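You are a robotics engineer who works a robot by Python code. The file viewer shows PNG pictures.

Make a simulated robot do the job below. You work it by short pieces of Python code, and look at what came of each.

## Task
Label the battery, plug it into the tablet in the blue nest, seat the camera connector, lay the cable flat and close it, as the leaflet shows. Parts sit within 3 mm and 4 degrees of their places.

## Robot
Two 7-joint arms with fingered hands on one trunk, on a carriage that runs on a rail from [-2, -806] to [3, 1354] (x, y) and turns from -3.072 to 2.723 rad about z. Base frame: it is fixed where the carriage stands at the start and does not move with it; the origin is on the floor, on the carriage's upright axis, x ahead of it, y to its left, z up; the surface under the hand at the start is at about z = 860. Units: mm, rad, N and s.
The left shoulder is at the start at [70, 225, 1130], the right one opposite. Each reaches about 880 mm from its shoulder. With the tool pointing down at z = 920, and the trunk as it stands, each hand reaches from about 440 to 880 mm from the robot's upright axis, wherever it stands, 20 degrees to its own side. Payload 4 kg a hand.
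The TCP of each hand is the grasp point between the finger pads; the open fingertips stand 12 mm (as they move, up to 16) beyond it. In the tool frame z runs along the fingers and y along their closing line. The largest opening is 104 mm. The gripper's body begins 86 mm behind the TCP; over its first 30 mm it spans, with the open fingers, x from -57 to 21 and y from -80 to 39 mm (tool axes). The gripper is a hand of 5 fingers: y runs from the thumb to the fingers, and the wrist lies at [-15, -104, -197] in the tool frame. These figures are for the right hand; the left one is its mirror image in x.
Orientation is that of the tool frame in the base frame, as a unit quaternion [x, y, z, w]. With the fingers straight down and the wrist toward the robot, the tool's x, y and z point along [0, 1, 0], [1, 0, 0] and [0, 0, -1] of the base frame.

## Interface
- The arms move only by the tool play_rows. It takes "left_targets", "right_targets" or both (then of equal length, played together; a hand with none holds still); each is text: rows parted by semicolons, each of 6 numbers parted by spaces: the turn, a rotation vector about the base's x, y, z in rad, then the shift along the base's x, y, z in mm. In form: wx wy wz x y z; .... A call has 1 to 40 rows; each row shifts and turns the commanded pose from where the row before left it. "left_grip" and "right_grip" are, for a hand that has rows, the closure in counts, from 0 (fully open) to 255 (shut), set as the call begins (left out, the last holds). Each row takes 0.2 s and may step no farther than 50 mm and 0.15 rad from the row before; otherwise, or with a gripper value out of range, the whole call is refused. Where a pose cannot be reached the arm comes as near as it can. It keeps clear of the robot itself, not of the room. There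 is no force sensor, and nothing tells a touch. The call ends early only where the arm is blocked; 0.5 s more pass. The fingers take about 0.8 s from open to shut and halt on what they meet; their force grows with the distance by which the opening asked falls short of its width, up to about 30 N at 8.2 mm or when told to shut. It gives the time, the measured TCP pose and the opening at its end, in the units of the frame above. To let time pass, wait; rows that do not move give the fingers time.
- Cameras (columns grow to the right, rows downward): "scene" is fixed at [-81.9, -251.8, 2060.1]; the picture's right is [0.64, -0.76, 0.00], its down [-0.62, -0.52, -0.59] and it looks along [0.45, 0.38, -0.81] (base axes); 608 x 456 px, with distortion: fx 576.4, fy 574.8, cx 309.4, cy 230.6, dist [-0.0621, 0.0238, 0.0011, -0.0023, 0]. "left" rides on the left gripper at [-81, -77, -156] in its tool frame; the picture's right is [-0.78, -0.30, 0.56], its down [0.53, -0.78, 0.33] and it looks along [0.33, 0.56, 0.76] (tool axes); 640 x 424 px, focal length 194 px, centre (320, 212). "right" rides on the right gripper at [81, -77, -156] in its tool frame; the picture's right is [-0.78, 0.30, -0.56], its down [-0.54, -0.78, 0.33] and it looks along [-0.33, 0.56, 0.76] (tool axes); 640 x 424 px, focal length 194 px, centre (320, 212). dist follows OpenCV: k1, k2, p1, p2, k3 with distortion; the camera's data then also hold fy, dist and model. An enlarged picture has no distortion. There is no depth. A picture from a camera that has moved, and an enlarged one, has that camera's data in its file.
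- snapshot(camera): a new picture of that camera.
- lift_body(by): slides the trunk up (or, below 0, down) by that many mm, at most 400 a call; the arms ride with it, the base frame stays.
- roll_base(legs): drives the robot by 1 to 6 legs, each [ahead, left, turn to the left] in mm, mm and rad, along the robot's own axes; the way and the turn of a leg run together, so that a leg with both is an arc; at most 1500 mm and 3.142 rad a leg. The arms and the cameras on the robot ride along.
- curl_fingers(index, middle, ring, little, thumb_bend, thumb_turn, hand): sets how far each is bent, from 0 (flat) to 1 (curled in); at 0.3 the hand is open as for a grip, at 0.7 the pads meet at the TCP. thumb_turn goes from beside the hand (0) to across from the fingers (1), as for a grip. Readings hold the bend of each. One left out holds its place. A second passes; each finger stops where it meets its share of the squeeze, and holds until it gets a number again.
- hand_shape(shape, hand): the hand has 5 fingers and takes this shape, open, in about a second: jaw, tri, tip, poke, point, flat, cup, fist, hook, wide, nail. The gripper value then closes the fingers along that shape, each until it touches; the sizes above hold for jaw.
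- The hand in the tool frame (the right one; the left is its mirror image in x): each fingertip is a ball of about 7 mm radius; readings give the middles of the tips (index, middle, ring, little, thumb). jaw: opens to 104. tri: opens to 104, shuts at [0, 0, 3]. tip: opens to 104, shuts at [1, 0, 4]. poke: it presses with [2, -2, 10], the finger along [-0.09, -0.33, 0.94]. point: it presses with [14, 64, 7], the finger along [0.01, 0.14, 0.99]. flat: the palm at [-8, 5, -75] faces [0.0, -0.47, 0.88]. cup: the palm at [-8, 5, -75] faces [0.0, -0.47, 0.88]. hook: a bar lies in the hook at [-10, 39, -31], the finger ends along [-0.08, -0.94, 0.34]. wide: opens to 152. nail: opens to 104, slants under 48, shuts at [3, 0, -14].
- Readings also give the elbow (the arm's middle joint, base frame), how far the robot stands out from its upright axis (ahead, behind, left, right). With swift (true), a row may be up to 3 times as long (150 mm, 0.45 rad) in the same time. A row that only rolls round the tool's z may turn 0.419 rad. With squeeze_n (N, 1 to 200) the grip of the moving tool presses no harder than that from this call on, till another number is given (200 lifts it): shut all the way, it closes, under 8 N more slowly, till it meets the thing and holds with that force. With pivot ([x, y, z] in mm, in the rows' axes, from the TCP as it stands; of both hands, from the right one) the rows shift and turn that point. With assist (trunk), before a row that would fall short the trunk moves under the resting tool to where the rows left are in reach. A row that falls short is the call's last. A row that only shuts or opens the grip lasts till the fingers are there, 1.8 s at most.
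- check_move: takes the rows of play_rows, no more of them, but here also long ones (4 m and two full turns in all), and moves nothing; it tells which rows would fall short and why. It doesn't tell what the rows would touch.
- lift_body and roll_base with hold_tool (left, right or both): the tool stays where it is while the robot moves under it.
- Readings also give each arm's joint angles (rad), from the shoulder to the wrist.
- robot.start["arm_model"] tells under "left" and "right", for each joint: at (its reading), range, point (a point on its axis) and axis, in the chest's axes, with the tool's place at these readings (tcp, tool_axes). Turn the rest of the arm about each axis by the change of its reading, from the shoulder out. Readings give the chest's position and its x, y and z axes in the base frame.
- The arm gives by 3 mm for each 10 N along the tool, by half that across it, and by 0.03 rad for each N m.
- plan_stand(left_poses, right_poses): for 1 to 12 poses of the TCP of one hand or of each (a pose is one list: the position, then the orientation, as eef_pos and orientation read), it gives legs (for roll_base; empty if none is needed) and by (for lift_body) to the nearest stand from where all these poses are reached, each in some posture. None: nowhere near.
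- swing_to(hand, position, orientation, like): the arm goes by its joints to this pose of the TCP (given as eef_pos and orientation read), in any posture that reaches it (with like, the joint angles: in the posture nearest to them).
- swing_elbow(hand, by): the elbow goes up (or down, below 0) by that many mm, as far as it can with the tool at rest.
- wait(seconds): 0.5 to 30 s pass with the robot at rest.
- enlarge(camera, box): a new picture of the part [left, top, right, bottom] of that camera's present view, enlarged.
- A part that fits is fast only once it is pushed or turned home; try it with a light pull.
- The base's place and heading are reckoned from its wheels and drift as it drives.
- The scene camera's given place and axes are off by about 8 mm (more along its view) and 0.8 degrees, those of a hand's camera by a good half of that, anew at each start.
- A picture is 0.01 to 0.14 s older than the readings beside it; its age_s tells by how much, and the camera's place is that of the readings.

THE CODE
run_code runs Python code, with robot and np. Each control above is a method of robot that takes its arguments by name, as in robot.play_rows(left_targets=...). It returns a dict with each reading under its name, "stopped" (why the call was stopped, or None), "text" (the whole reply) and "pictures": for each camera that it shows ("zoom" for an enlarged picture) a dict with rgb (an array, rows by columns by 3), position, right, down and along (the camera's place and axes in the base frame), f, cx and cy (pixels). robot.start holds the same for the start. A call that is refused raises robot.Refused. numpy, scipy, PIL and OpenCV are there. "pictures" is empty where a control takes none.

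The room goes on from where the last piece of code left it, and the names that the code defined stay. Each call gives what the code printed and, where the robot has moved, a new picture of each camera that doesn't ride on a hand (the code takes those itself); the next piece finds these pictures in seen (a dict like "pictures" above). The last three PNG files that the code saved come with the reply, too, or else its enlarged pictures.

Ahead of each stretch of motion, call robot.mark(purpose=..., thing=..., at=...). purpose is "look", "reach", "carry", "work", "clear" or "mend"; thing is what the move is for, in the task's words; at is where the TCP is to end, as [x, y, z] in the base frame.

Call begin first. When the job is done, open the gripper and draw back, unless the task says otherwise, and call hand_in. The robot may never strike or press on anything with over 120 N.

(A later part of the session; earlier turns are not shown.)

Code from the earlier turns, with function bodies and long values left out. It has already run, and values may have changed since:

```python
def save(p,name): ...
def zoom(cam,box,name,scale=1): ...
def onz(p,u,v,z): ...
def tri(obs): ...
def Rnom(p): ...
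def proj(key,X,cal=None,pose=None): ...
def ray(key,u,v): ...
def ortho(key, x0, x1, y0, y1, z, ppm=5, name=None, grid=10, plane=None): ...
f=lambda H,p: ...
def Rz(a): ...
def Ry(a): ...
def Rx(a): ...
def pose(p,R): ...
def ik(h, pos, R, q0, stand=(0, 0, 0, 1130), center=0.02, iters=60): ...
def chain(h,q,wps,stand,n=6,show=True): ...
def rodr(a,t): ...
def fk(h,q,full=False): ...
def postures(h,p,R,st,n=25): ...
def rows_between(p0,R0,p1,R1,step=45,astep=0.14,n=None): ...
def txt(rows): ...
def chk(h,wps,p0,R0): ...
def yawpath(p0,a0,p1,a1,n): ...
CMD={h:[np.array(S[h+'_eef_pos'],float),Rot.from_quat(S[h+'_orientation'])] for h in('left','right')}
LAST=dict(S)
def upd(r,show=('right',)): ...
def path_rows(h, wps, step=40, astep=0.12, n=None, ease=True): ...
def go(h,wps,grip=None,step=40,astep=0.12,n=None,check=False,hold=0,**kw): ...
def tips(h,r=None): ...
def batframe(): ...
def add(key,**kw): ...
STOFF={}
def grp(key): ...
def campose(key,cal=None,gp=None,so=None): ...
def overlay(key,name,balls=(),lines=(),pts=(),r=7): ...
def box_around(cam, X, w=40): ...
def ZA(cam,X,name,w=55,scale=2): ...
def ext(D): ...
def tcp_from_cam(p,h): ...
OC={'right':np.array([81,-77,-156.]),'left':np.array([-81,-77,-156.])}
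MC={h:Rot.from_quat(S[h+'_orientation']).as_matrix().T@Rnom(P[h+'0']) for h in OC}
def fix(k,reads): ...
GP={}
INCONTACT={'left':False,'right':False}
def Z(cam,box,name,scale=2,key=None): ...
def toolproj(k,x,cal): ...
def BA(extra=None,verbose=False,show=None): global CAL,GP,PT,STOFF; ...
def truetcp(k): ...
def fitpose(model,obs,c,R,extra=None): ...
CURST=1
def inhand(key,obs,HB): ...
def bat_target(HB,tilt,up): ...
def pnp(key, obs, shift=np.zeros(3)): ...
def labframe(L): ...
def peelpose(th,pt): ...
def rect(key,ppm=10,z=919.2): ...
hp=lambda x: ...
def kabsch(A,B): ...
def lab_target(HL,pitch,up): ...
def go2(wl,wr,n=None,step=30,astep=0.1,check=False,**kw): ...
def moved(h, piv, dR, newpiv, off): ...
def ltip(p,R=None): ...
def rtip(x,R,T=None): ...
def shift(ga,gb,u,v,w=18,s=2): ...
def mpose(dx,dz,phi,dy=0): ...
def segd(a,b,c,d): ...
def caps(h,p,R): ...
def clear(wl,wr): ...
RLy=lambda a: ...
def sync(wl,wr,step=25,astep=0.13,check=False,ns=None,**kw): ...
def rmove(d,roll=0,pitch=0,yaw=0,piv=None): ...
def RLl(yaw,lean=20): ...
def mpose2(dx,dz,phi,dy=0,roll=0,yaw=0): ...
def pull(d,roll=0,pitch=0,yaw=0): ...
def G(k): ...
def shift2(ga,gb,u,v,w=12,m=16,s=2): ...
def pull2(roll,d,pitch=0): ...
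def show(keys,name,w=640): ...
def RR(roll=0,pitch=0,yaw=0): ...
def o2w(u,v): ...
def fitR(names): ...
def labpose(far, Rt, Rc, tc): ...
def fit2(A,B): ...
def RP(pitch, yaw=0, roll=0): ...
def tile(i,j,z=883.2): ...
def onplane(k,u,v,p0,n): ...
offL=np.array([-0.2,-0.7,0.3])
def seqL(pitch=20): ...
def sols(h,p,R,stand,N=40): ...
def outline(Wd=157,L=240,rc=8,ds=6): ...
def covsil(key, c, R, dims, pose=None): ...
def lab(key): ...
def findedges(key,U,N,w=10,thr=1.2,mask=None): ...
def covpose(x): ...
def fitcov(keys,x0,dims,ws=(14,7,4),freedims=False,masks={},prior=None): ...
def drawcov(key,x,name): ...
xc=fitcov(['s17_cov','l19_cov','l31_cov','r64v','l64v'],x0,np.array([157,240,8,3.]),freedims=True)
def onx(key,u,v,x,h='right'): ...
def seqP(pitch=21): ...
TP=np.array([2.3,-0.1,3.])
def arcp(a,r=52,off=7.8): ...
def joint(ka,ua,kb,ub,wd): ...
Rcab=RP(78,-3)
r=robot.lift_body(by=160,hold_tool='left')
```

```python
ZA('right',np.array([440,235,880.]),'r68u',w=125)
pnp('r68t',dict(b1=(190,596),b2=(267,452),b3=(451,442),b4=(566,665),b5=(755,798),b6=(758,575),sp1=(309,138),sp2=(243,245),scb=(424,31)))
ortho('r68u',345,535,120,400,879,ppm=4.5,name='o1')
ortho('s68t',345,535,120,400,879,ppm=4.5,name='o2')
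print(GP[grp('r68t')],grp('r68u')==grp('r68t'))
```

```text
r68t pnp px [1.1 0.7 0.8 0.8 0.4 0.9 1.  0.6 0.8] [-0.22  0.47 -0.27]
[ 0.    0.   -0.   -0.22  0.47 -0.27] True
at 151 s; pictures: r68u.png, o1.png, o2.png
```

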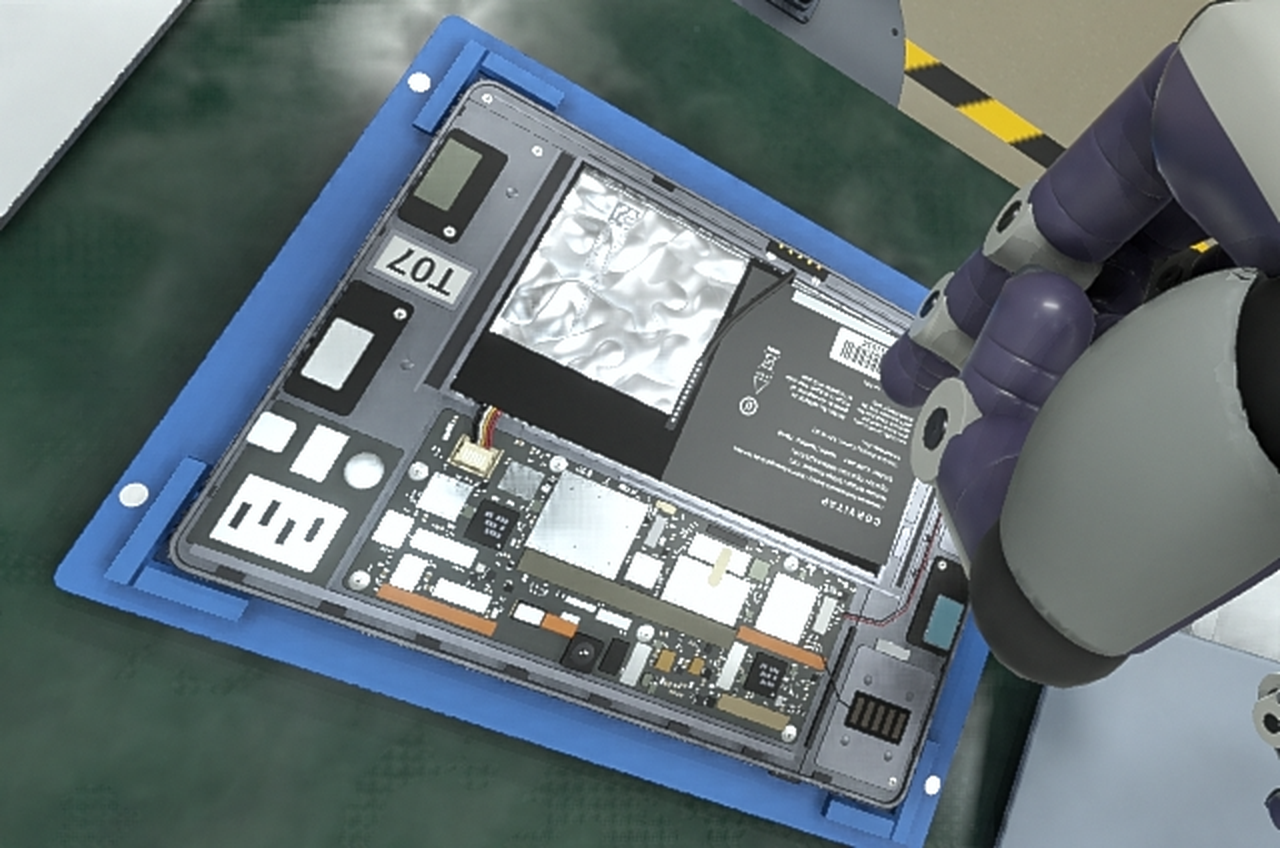

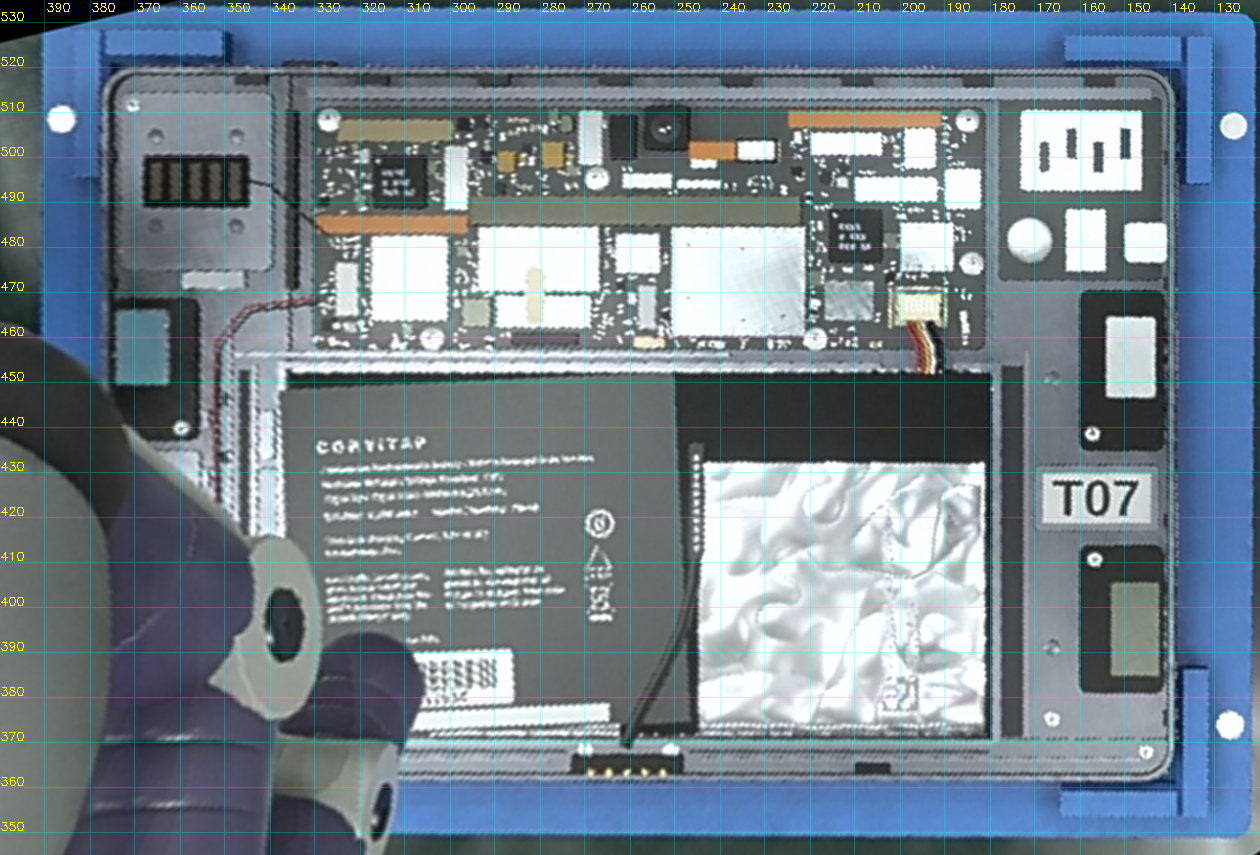

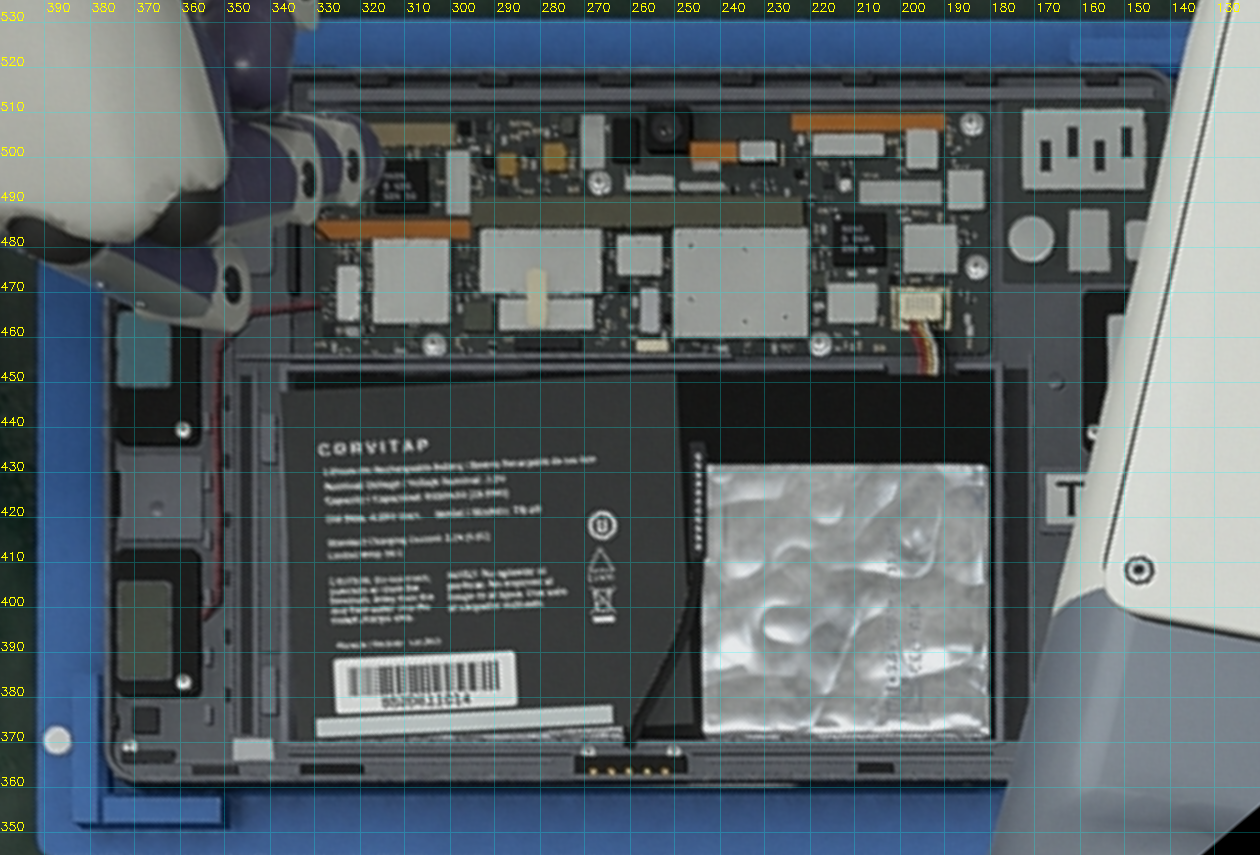

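```python
cc,Rcov=covpose(xc)
nrm=Rcov.apply([0,0,1]);o,d=ray('s17_cov',478,511);tt_=((cc+nrm*2.7-o)@nrm)/(d@nrm);print('hole in cover frame',Rcov.inv().apply(o+d*tt_-cc))
edge=cc+Rcov.apply([-80.3,0,0]);print('edge',edge)
FT=np.array([2.5,17.5,6.]);YAW0=6.6;ud=Rz(YAW0).apply([1,0,0])
def lF(p,R): return (np.array(p,float)-R.apply(FT)-offL,R)
def Fp(depth,z): return np.r_[(edge+ud*depth)[:2],z]
Rpk=RP(22,YAW0)
Rw=RLl(90,12)
wait=rtip((305,165,935),Rw,TP)
seq=[lF((420,520,925),RP(42,8)),lF(Fp(-22,877),Rpk),lF(Fp(18,872.5),Rpk),lF(Fp(18,915),RP(18,YAW0)),
 lF((450,490,930),RP(18,45)),lF((465,410,930),RP(18,90)),lF((485,330,925),RP(18,135)),lF((502,258,910),RP(21,180)),lF((502,258,888),RP(21,180)),lF((535,258,882),RP(28,180))]
def rows_of(h,wps,sub=2):
    p,R=CMD[h];rows=[]
    for q,Q in wps:
        rows+=[np.r_[(Q*R.inv()).as_rotvec(),q-p]/sub]*sub;p,R=q,Q
    return rows
wrs=[rtip((360,200,1000),RLl(135,0),TP),wait]+[wait]*(len(seq)-2)
r=robot.check_move(left_targets=txt(rows_of('left',seq,3)),right_targets=txt(rows_of('right',wrs,3)));print(r['text'])
for a,b in zip(seq,wrs): print(clear(a,b)[0])
qL=np.array(LAST['left_joint angles']);qR=np.array(LAST['right_joint angles'])
q,w=chain('left',qL,[tuple(CMD['left'])]+seq,(0,241,0.005,1293),n=4);print(w)
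q,w=chain('right',qR,[tuple(CMD['right'])]+wrs[:2]+[rtip((372,258,890),Rw,TP)],(0,241,0.005,1293),n=4);print(w)
```

```text
hole in cover frame [-65.81   6.25   2.7 ]
edge [417.31 537.   882.29]
every row is in reach
left fingertips at the last pose, as now bent (base frame): [[531.0, 255.0, 898.0], [572.0, 266.0, 926.0], [578.0, 282.0, 932.0], [582.0, 294.0, 937.0], [568.0, 251.0, 922.0]]
right fingertips at the last pose, as now bent (base frame): [[304.0, 167.0, 935.0], [316.0, 151.0, 983.0], [332.0, 147.0, 990.0], [345.0, 144.0, 996.0], [301.0, 154.0, 977.0]]
(198, 'palmB', 'lit')
(271, 'wr', 'idx2')
(276, 'wr', 'idx2')
(279, 'wr', 'idx2')
(164, 'wr', 'palmB')
(87, 'cam', 'palmB')
(129, 'cam', 'palmB')
(147, 'th', 'lit')
(154, 'th', 'lit')
(178, 'th2', 'lit')
   [427.03 524.18 941.72] q [ 1.2   1.17 -1.68  2.26  0.98 -1.28 -1.81] err 0.0 marg 0.26 elbow [ 209.  772. 1237.] wr [ 353.  499. 1151.]
   [396.36 537.77 895.17] q [ 0.71  1.24 -1.6   2.33  0.16 -1.16 -1.54] err 0.0 marg 0.18 elbow [ 152.  781. 1194.] wr [ 255.  506. 1066.]
   [436.09 542.37 890.67] q [ 0.65  1.19 -1.43  2.23  0.27 -1.12 -1.66] err 0.0 marg 0.28 elbow [ 157.  775. 1180.] wr [ 295.  511. 1061.]
   [434.81 542.22 933.2 ] q [ 0.61  1.24 -1.34  2.34  0.23 -1.18 -1.66] err 0.0 marg 0.17 elbow [ 145.  782. 1191.] wr [ 282.  509. 1093.]
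   [448.22 492.26 948.2 ] q [ 0.83  0.74 -1.4   2.15  0.41 -1.9  -1.09] err 0.0 marg 0.11 elbow [ 266.  681. 1118.] wr [ 349.  372. 1108.]
   [462.7 410.4 948.2] q [ 1.43  0.26 -1.95  1.57  1.31 -1.76 -0.19] err 0.0 marg 0.25 elbow [ 398.  537. 1240.] wr [ 478.  255. 1109.]
   [483.64 328.72 943.2 ] q [ 1.38 -0.   -1.92  0.87  1.71 -1.79  0.1 ] err 0.0 marg 0.21 elbow [ 402.  448. 1222.] wr [ 604.  230. 1104.]
   [501.53 256.2  928.19] q [ 1.27 -0.02 -1.67  0.6   1.8  -1.73  0.63] err 0.0 marg 0.28 elbow [ 393.  440. 1191.] wr [ 648.  271. 1096.]
   [501.53 256.2  906.19] q [ 1.22 -0.07 -1.62  0.5   1.73 -1.72  0.57] err 0.0 marg 0.28 elbow [ 386.  425. 1177.] wr [ 648.  271. 1074.]
   [532.28 256.2  899.97] q [ 1.23 -0.11 -1.56  0.42  1.61 -1.66  0.52] err 0.0 marg 0.30 elbow [ 386.  412. 1180.] wr [ 657.  271. 1085.]
(np.float64(3.0964483329263863e-10), np.float64(0.04968118391276688))
   [ 361.86  203.   1001.3 ] q [ 1.39  0.62 -1.65  1.94 -1.18  1.15  1.96] err 0.0 marg 0.57 elbow [ 355. -165. 1240.] wr [ 446.  140. 1199.]
   [307.6  165.77 936.26] q [ 0.92  1.07 -1.55  2.28 -1.77  0.57  2.6 ] err 0.0 marg 0.23 elbow [ 218. -271. 1183.] wr [ 323.   23. 1108.]
   [374.6  258.77 891.26] q [ 0.66  0.65 -1.23  1.94 -1.89  0.81  2.57] err 0.0 marg 0.43 elbow [ 251. -173. 1075.] wr [ 390.  116. 1063.]
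(np.float64(6.232099385513184e-13), np.float64(0.2336296538898024))
at 151 s; pictures: scene
```

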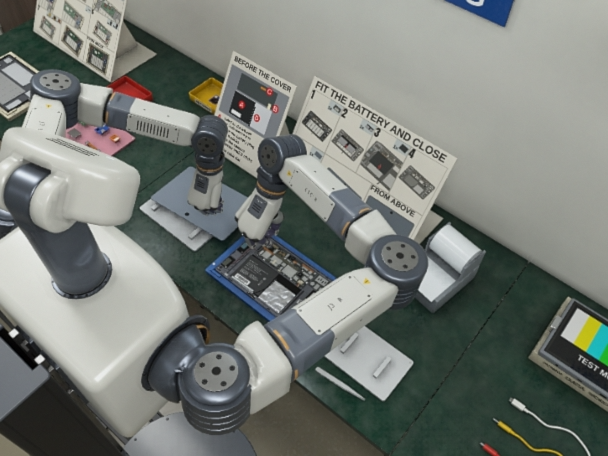

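```python
def sight(h,w,X):
    p,R=w;o=p+R.apply(OC[h]);C=caps(h,p,R);C.pop('cam')
    d=R.inv().apply(X-o);q=MC[h].T@d if False else None
    Rc_=R.as_matrix()@MC[h];v=(X-o)@Rc_
    return min(round(segd(o,np.array(X,float),a,b)-r) for a,b,r in C.values()),(v[:2]/v[2]*194+[320,212]).round(),o.round()
for yaw in (90,75,60,45):
    for lean in (12,):
        w=rtip((305,165,935),RLl(yaw,lean),TP);w2=rtip((372,258,890),RLl(yaw,lean),TP)
        print(yaw,lean,sight('right',w,Fp(0,875)),sight('right',w,np.array([360,258,880.])),sight('right',w,np.array([360,370,880.])),[clear(a,w)[0][0] for a in seq],clear(seq[-2],w2)[0])
        q,ww=chain('right',qR,[tuple(CMD['right']),wrs[0],w,w2],(0,241,0.005,1293),n=4,show=False);print('   ',np.round(ww,2),q.round(2))
print(sight('left',seq[1],Fp(0,882)),sight('left',seq[1],Fp(-22,877)))
```

```text
90 12 (15, array([361., 163.]), array([ 227.,   58., 1073.])) (3, array([334., 229.]), array([ 227.,   58., 1073.])) (6, array([341., 187.]), array([ 227.,   58., 1073.])) [264, 271, 276, 279, 164, 87, 129, 147, 154, 178] (60, 'th', 'lit')
    [0.   0.23] [ 0.66  0.65 -1.23  1.94 -1.89  0.81  2.57]
75 12 (40, array([334., 136.]), array([ 201.,   82., 1073.])) (5, array([322., 216.]), array([ 201.,   82., 1073.])) (29, array([320., 168.]), array([ 201.,   82., 1073.])) [262, 271, 275, 278, 168, 96, 133, 151, 158, 180] (57, 'th', 'lit')
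    [0.   0.04] [ 0.11  0.36 -0.63  2.05 -2.32  1.17  2.58]
60 12 (54, array([302., 110.]), array([ 183.,  112., 1073.])) (18, array([309., 204.]), array([ 183.,  112., 1073.])) (51, array([296., 152.]), array([ 183.,  112., 1073.])) [262, 272, 275, 279, 167, 103, 139, 158, 164, 186] (57, 'th', 'lit')
    [0.   0.01] [-0.13  0.1  -0.44  2.14 -2.65  1.25  2.58]
45 12 (54, array([262.,  83.]), array([ 173.,  145., 1073.])) (33, array([294., 196.]), array([ 173.,  145., 1073.])) (54, array([267., 138.]), array([ 173.,  145., 1073.])) [263, 274, 277, 280, 166, 102, 148, 167, 174, 195] (63, 'th', 'lit')
    [43.51  0.  ] [-0.27 -0.04 -0.43  2.19 -2.86  1.17  2.71]
(0, array([330., 250.]), array([ 272.,  605., 1025.])) (-5, array([317., 236.]), array([ 272.,  605., 1025.]))
at 151 s; pictures: none, as the robot has not moved
```

```python
pre=lF(Fp(-22,878),Rpk)
robot.mark(purpose='reach',thing='cover',at=[float(v) for v in pre[0]])
r=upd(robot.curl_fingers(index=.62,middle=.62,ring=1,little=1,thumb_bend=.5,thumb_turn=1,hand='left'),('left',))
wl=[lF((425,515,930),RP(45,8)),lF(Fp(-22,900),RP(28,YAW0)),pre]
r=go2(wl,wrs[:2],step=40,astep=0.14)
print(tips('left').round(1))
Xe=Fp(-8,880)
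ZA('left',Xe,'l69e',w=75); ZA('right',Xe,'r69e',w=22); ZA('scene',Xe,'s69e',w=35)
```

```text
left t 151.9 pos [470.6 480.8 949.6] err [ 0.6  0.8 -0.4] rerr deg [ 0.15 -0.06 -0.17] gap 19.5 
  q [ 1.43  0.87 -1.76  1.84  1.59 -1.4  -2.02] bend [0.61, 0.85, 1.0, 1.0, 0.52, 1.0] 
  tips [[-4.7, 12.2, 6.4], [10.0, 0.1, -33.8], [25.0, -10.1, -63.6], [36.5, -9.9, -66.8], [-5.1, -6.6, -22.7]]
left t 155.1 pos [395.4 539.4 897.9] err [-0.96  1.63  1.73] rerr deg [ 0.09  0.17 -0.08] gap 42.2 
  q [ 1.05  1.22 -1.97  2.34  0.16 -1.13 -1.42] bend [0.55, 0.75, 1.0, 1.0, 0.55, 1.0] 
  tips [[-5.9, 23.6, 6.7], [9.7, 5.3, -11.8], [25.0, -10.1, -63.6], [36.5, -9.9, -66.8], [0.6, -33.0, 3.3]]
right t 155.1 pos [305.9 163.6 939. ] err [-1.7  -2.17  2.74] rerr deg [ 0.17 -0.22 -0.14] gap 0.0 
  q [ 0.93  1.07 -1.57  2.29 -1.77  0.56  2.6 ] bend [0.71, 0.93, 0.95, 0.96, 1.0, 1.0] 
  tips [[2.8, 2.0, 3.1], [-8.6, -3.5, -47.4], [-24.9, -6.3, -55.6], [-37.5, -9.9, -61.1], [5.8, -3.6, -41.4]]
[[392.  545.  873.5]
 [383.7 528.3 897.4]
 [343.5 508.2 931.2]
 [341.8 496.5 932.2]
 [410.9 540.5 927.2]]
at 155 s; pictures: scene, l69e.png, r69e.png, s69e.png
```

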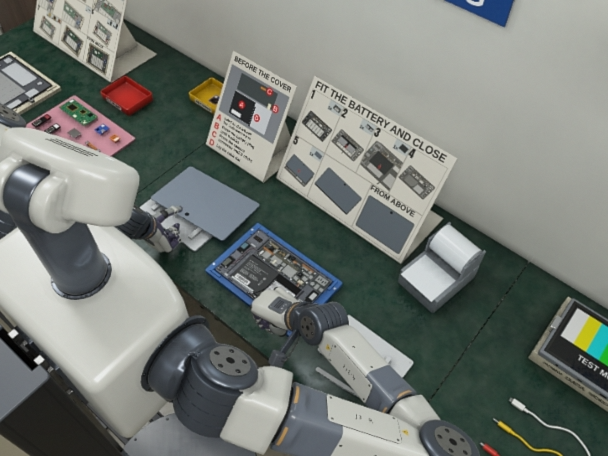

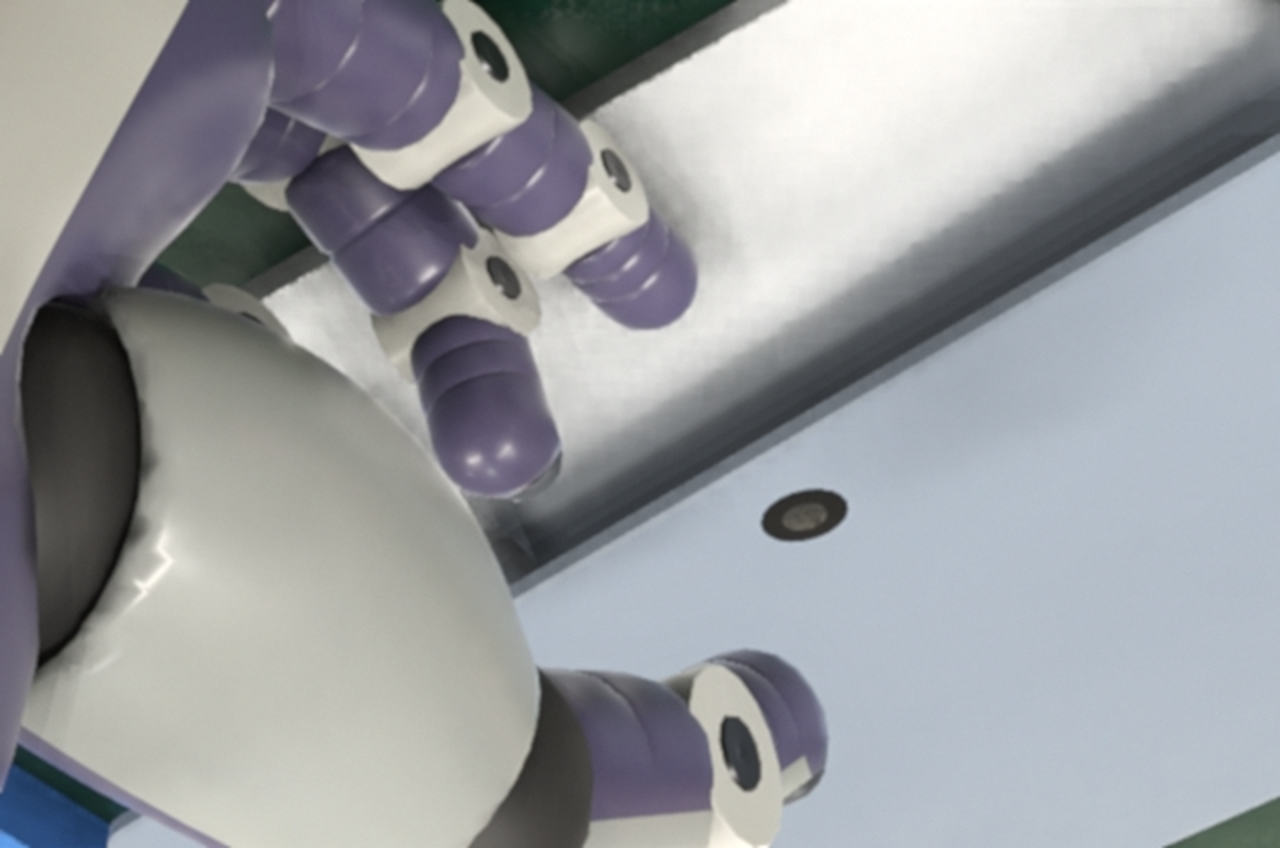

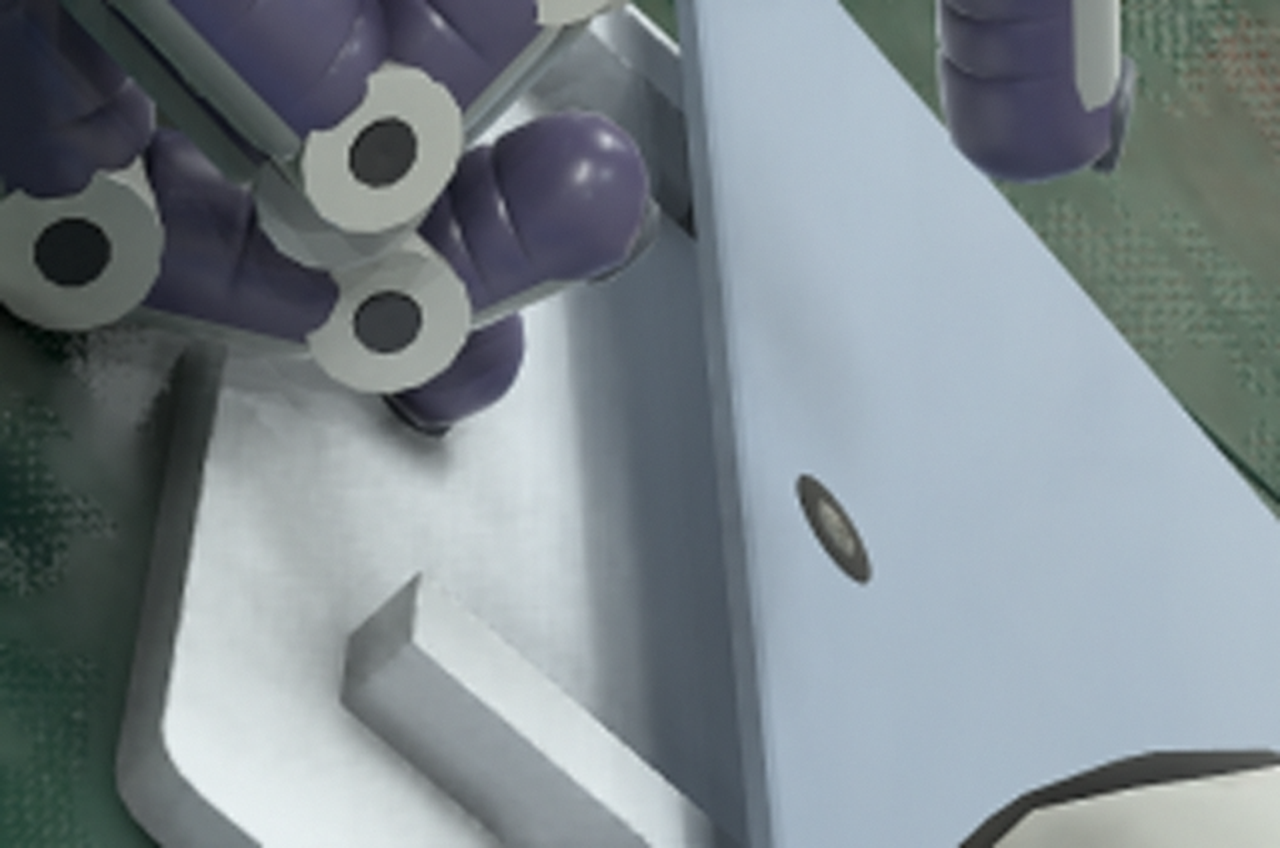

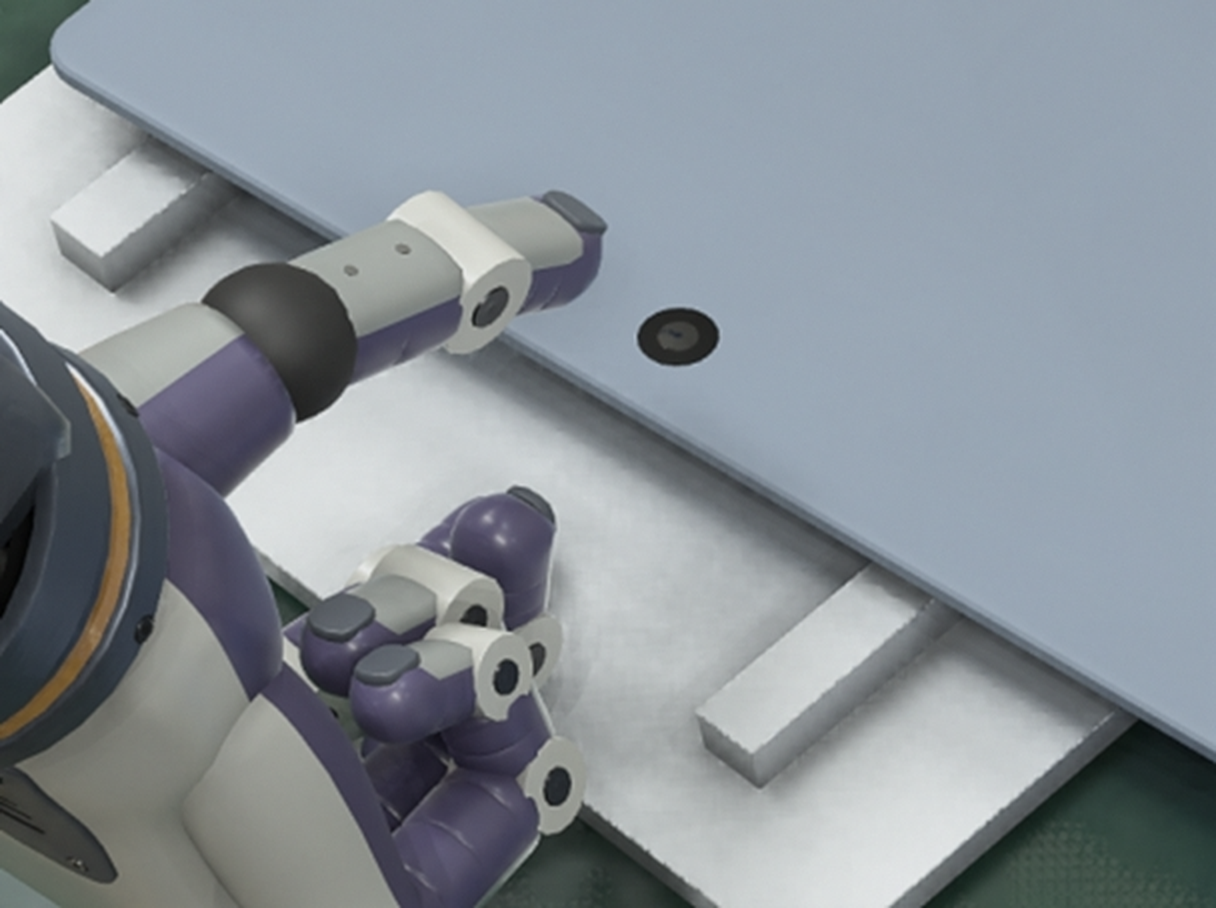

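```python
r=upd(robot.curl_fingers(index=.62,middle=.62,hand='left'),('left',))
print(tips('left').round(1))
ZA('left',Xe,'l70e',w=75); ZA('right',Xe,'r70e',w=22); ZA('scene',Xe,'s70e',w=35)
```

```text
left t 156.4 pos [394.9 539.9 897.9] err [-1.46  2.13  1.73] rerr deg [ 0.03  0.35 -0.01] gap 43.2 
  q [ 1.05  1.22 -1.97  2.34  0.17 -1.13 -1.42] bend [0.55, 0.72, 1.0, 1.0, 0.52, 1.0] 
  tips [[-6.4, 23.8, 6.0], [10.8, 10.2, -3.5], [25.0, -10.1, -63.6], [36.5, -9.9, -66.8], [-1.1, -33.6, 3.2]]
[[390.7 545.9 873.6]
 [389.1 528.4 889.8]
 [343.2 508.7 931.4]
 [341.5 496.9 932.4]
 [410.4 542.8 927.8]]
at 156 s; pictures: scene, l70e.png, r70e.png, s70e.png
```

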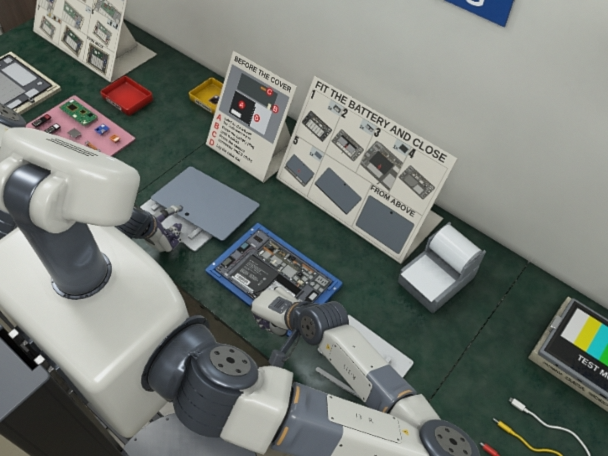

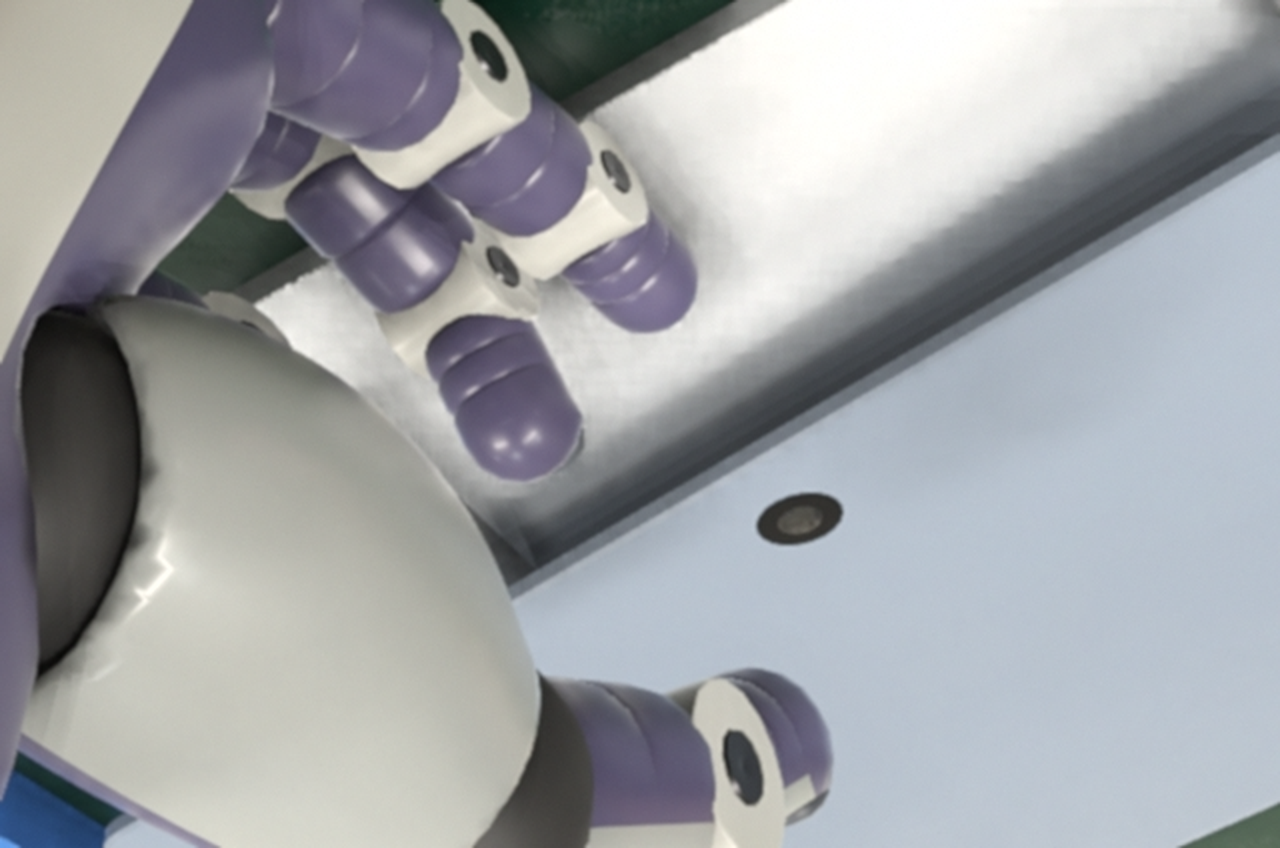

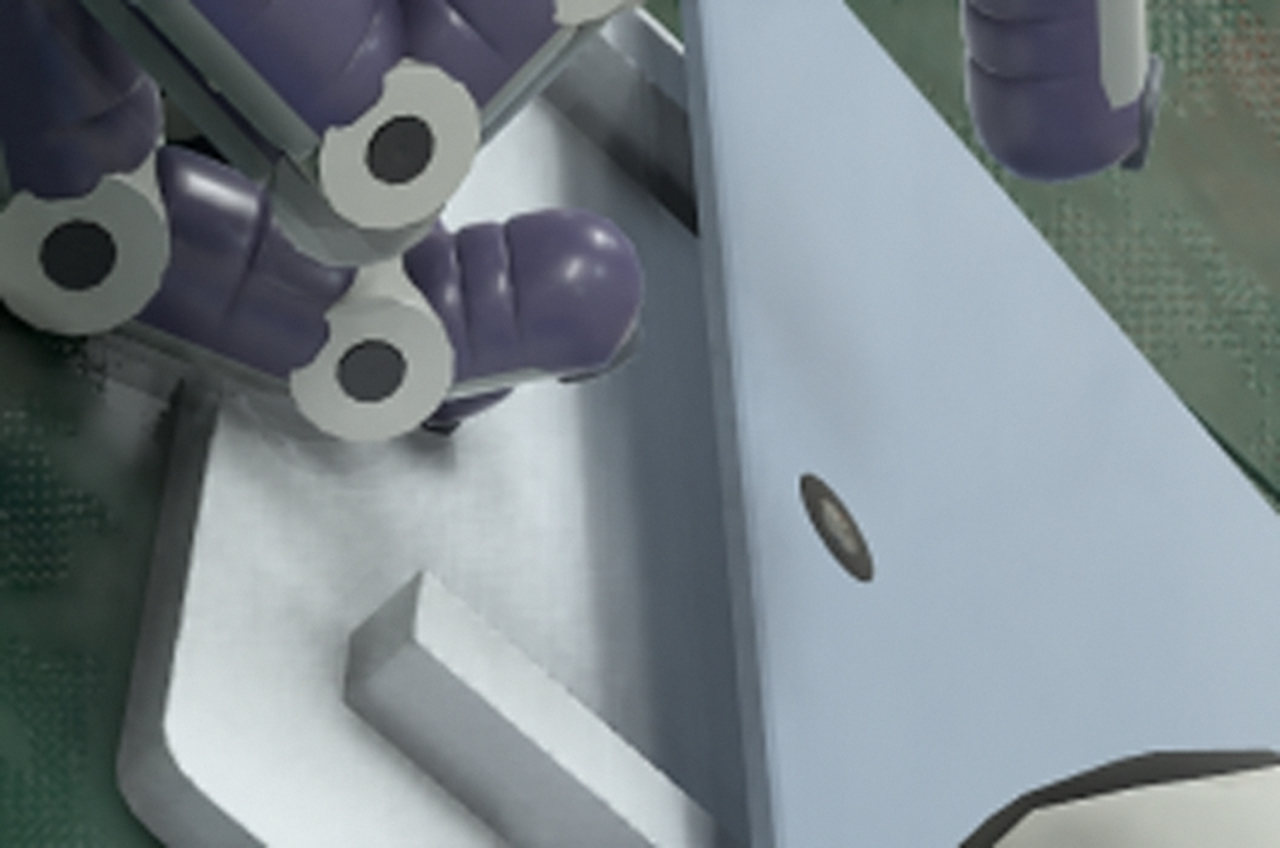

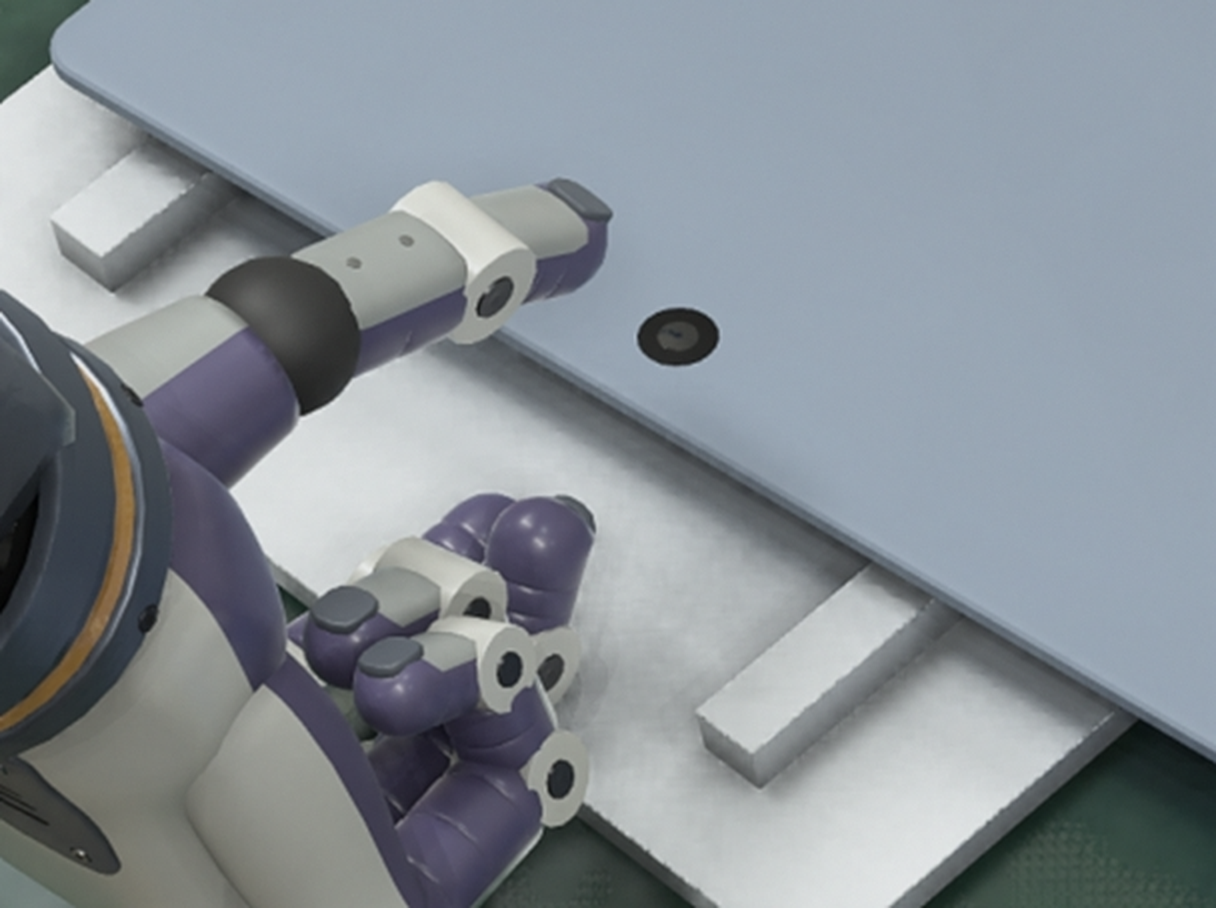

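```python
r=upd(robot.play_rows(left_targets='0 0 0 0 0 0',squeeze_n=25),('left',))
r=upd(robot.curl_fingers(index=.62,middle=.62,thumb_bend=.55,hand='left'),('left',))
print(r['text'][:700])
print(tips('left').round(1))
ZA('left',Xe,'l71e',w=75); ZA('right',Xe,'r71e',w=22)
```

```text
left t 157.2 pos [396.9 537.  899.5] err [ 0.54 -0.77  3.33] rerr deg [-0.3   0.22  0.05] gap 44.7 
  q [ 1.05  1.22 -1.97  2.34  0.17 -1.13 -1.42] bend [0.54, 0.71, 1.0, 1.0, 0.51, 1.0] 
  tips [[-6.9, 24.9, 7.0], [9.7, 12.0, -4.0], [25.0, -10.1, -63.6], [36.5, -9.9, -66.8], [-1.1, -33.6, 3.2]]
left t 158.5 pos [396.8 537.4 899.8] err [ 0.44 -0.37  3.63] rerr deg [-0.14  0.3  -0.03] gap 30.9 
  q [ 1.06  1.23 -1.97  2.34  0.17 -1.13 -1.42] bend [0.63, 0.71, 1.0, 1.0, 0.56, 1.0] 
  tips [[-5.6, 17.7, 4.0], [10.4, 13.2, -4.5], [25.0, -10.1, -63.6], [36.5, -9.9, -66.8], [0.0, -27.5, 3.5]]
time_s: 158.5
left_eef_pos: [396.8, 537.4, 899.8]
left_orientation: [0.62, -0.552, 0.371, -0.415]
left_finger_gap: 30.9
left_shape: fingers
left_bend: [0.63, 0.71, 1.0, 1.0, 0.56, 1.0]
left_fingertips: [[-5.6, 17.7, 4.0], [10.4, 13.2, -4.5], [25.0, -10.1, -63.6], [36.5, -9.9, -66.8], [0.0, -27.5, 3.5]]
left_joint angles: [1.056, 1.225, -1.967, 2.34, 0.169, -1.131, -1.422]
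left_elbow: [177.9, 779.6, 1220.8]
right_eef_pos: [306.1, 163.5, 937.4]
right_orientation: [0.0, 0.994, 0.106, 0.002]
right_finger_gap: 0.0
right_shape: poke
right_bend: [0.71, 0.93, 0.95, 0.96, 1.0, 1.0]
right_fingertips: [[2.8, 2.0, 3.1], [-8.6, -3.5, -47.4], [-24.9, -6.3, -55.6], [-37.5, -9.9, -61.1], [5.8, -3.6, -41.4]]
[[393.2 542.6 881.9]
 [388.9 526.  889.3]
 [345.  506.3 933.3]
 [343.3 494.6 934.4]
 [410.4 539.  923.9]]
at 159 s; pictures: scene, l71e.png, r71e.png
```

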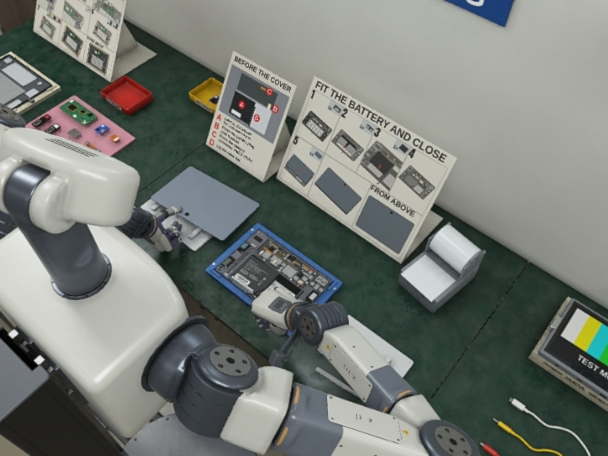

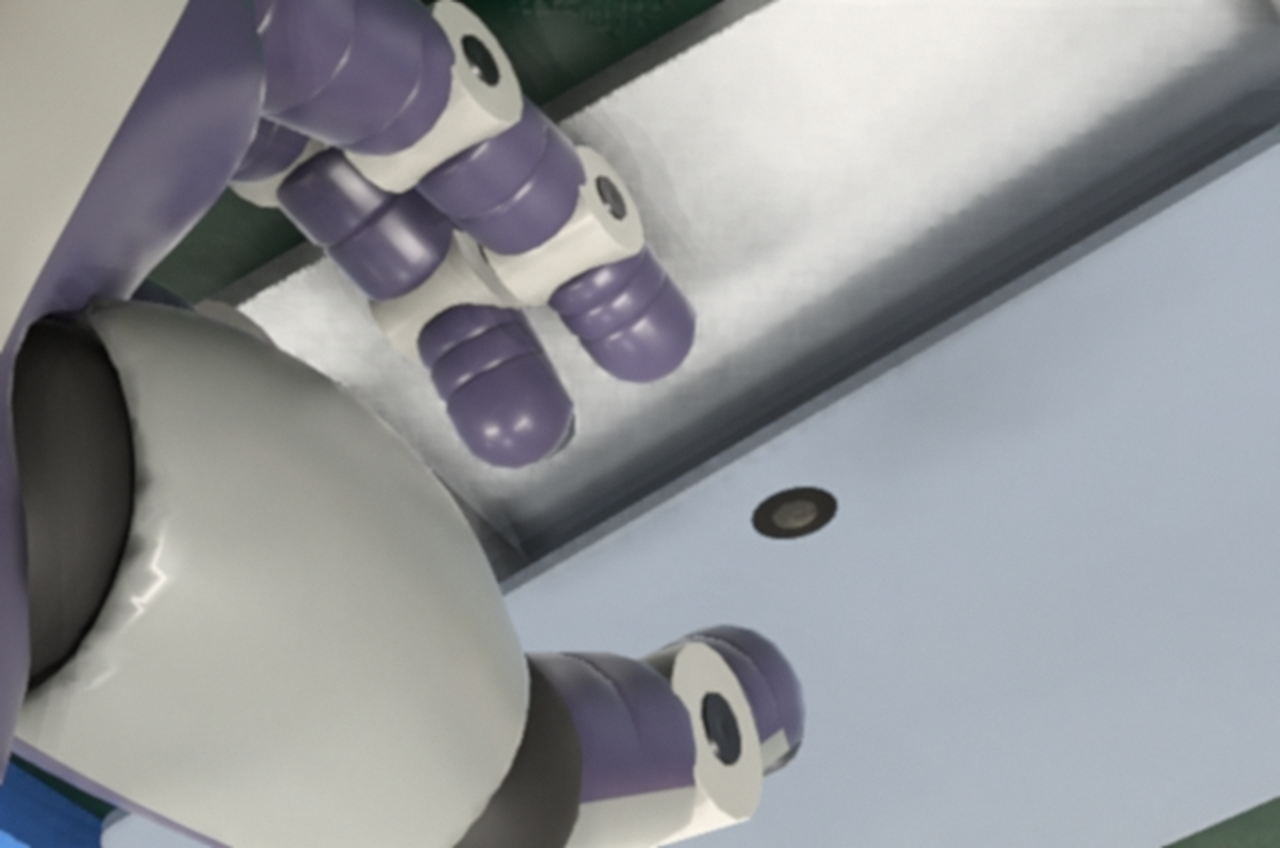

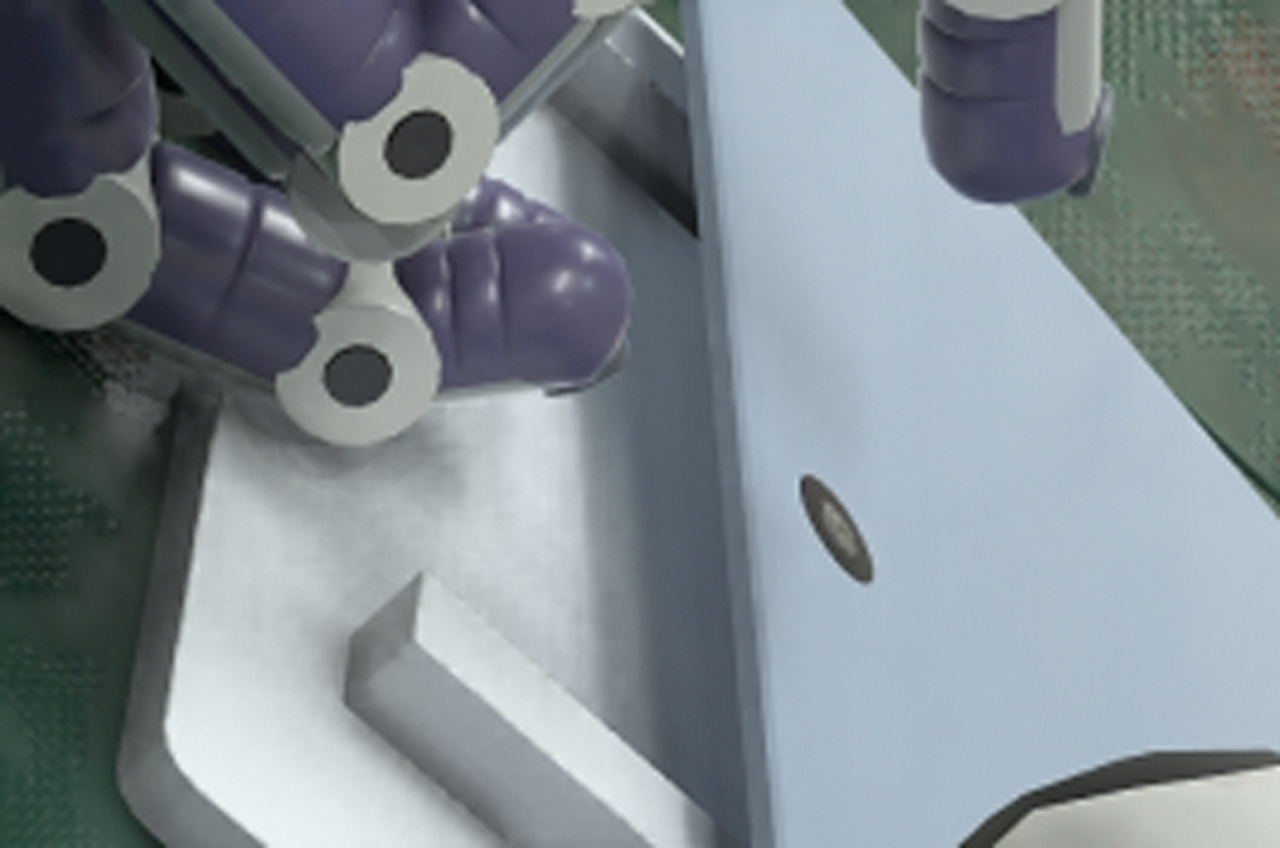

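```python
up=lF(Fp(-22,893),Rpk)
robot.mark(purpose='mend',thing='cover',at=[float(v) for v in up[0]])
r=go('left',[up],step=10)
print(tips('left').round(1))
ZA('left',Xe+[0,0,10],'l72e',w=75); ZA('right',Xe+[-10,0,10],'r72e',w=22)
```

```text
left t 159.5 pos [394.9 538.7 911.3] err [-1.46  0.93  0.13] rerr deg [0.06 0.24 0.1 ] gap 30.9 
  q [ 1.07  1.24 -1.96  2.38  0.2  -1.15 -1.44] bend [0.63, 0.56, 1.0, 1.0, 0.55, 1.0] 
  tips [[-5.6, 17.7, 4.0], [8.2, 27.9, -0.6], [25.0, -10.1, -63.6], [36.5, -9.9, -66.8], [0.0, -27.5, 3.5]]
[[391.3 543.9 893.4]
 [384.8 529.3 885.7]
 [343.1 507.4 944.7]
 [341.5 495.6 945.7]
 [408.5 540.3 935.4]]
at 160 s; pictures: scene, l72e.png, r72e.png
```

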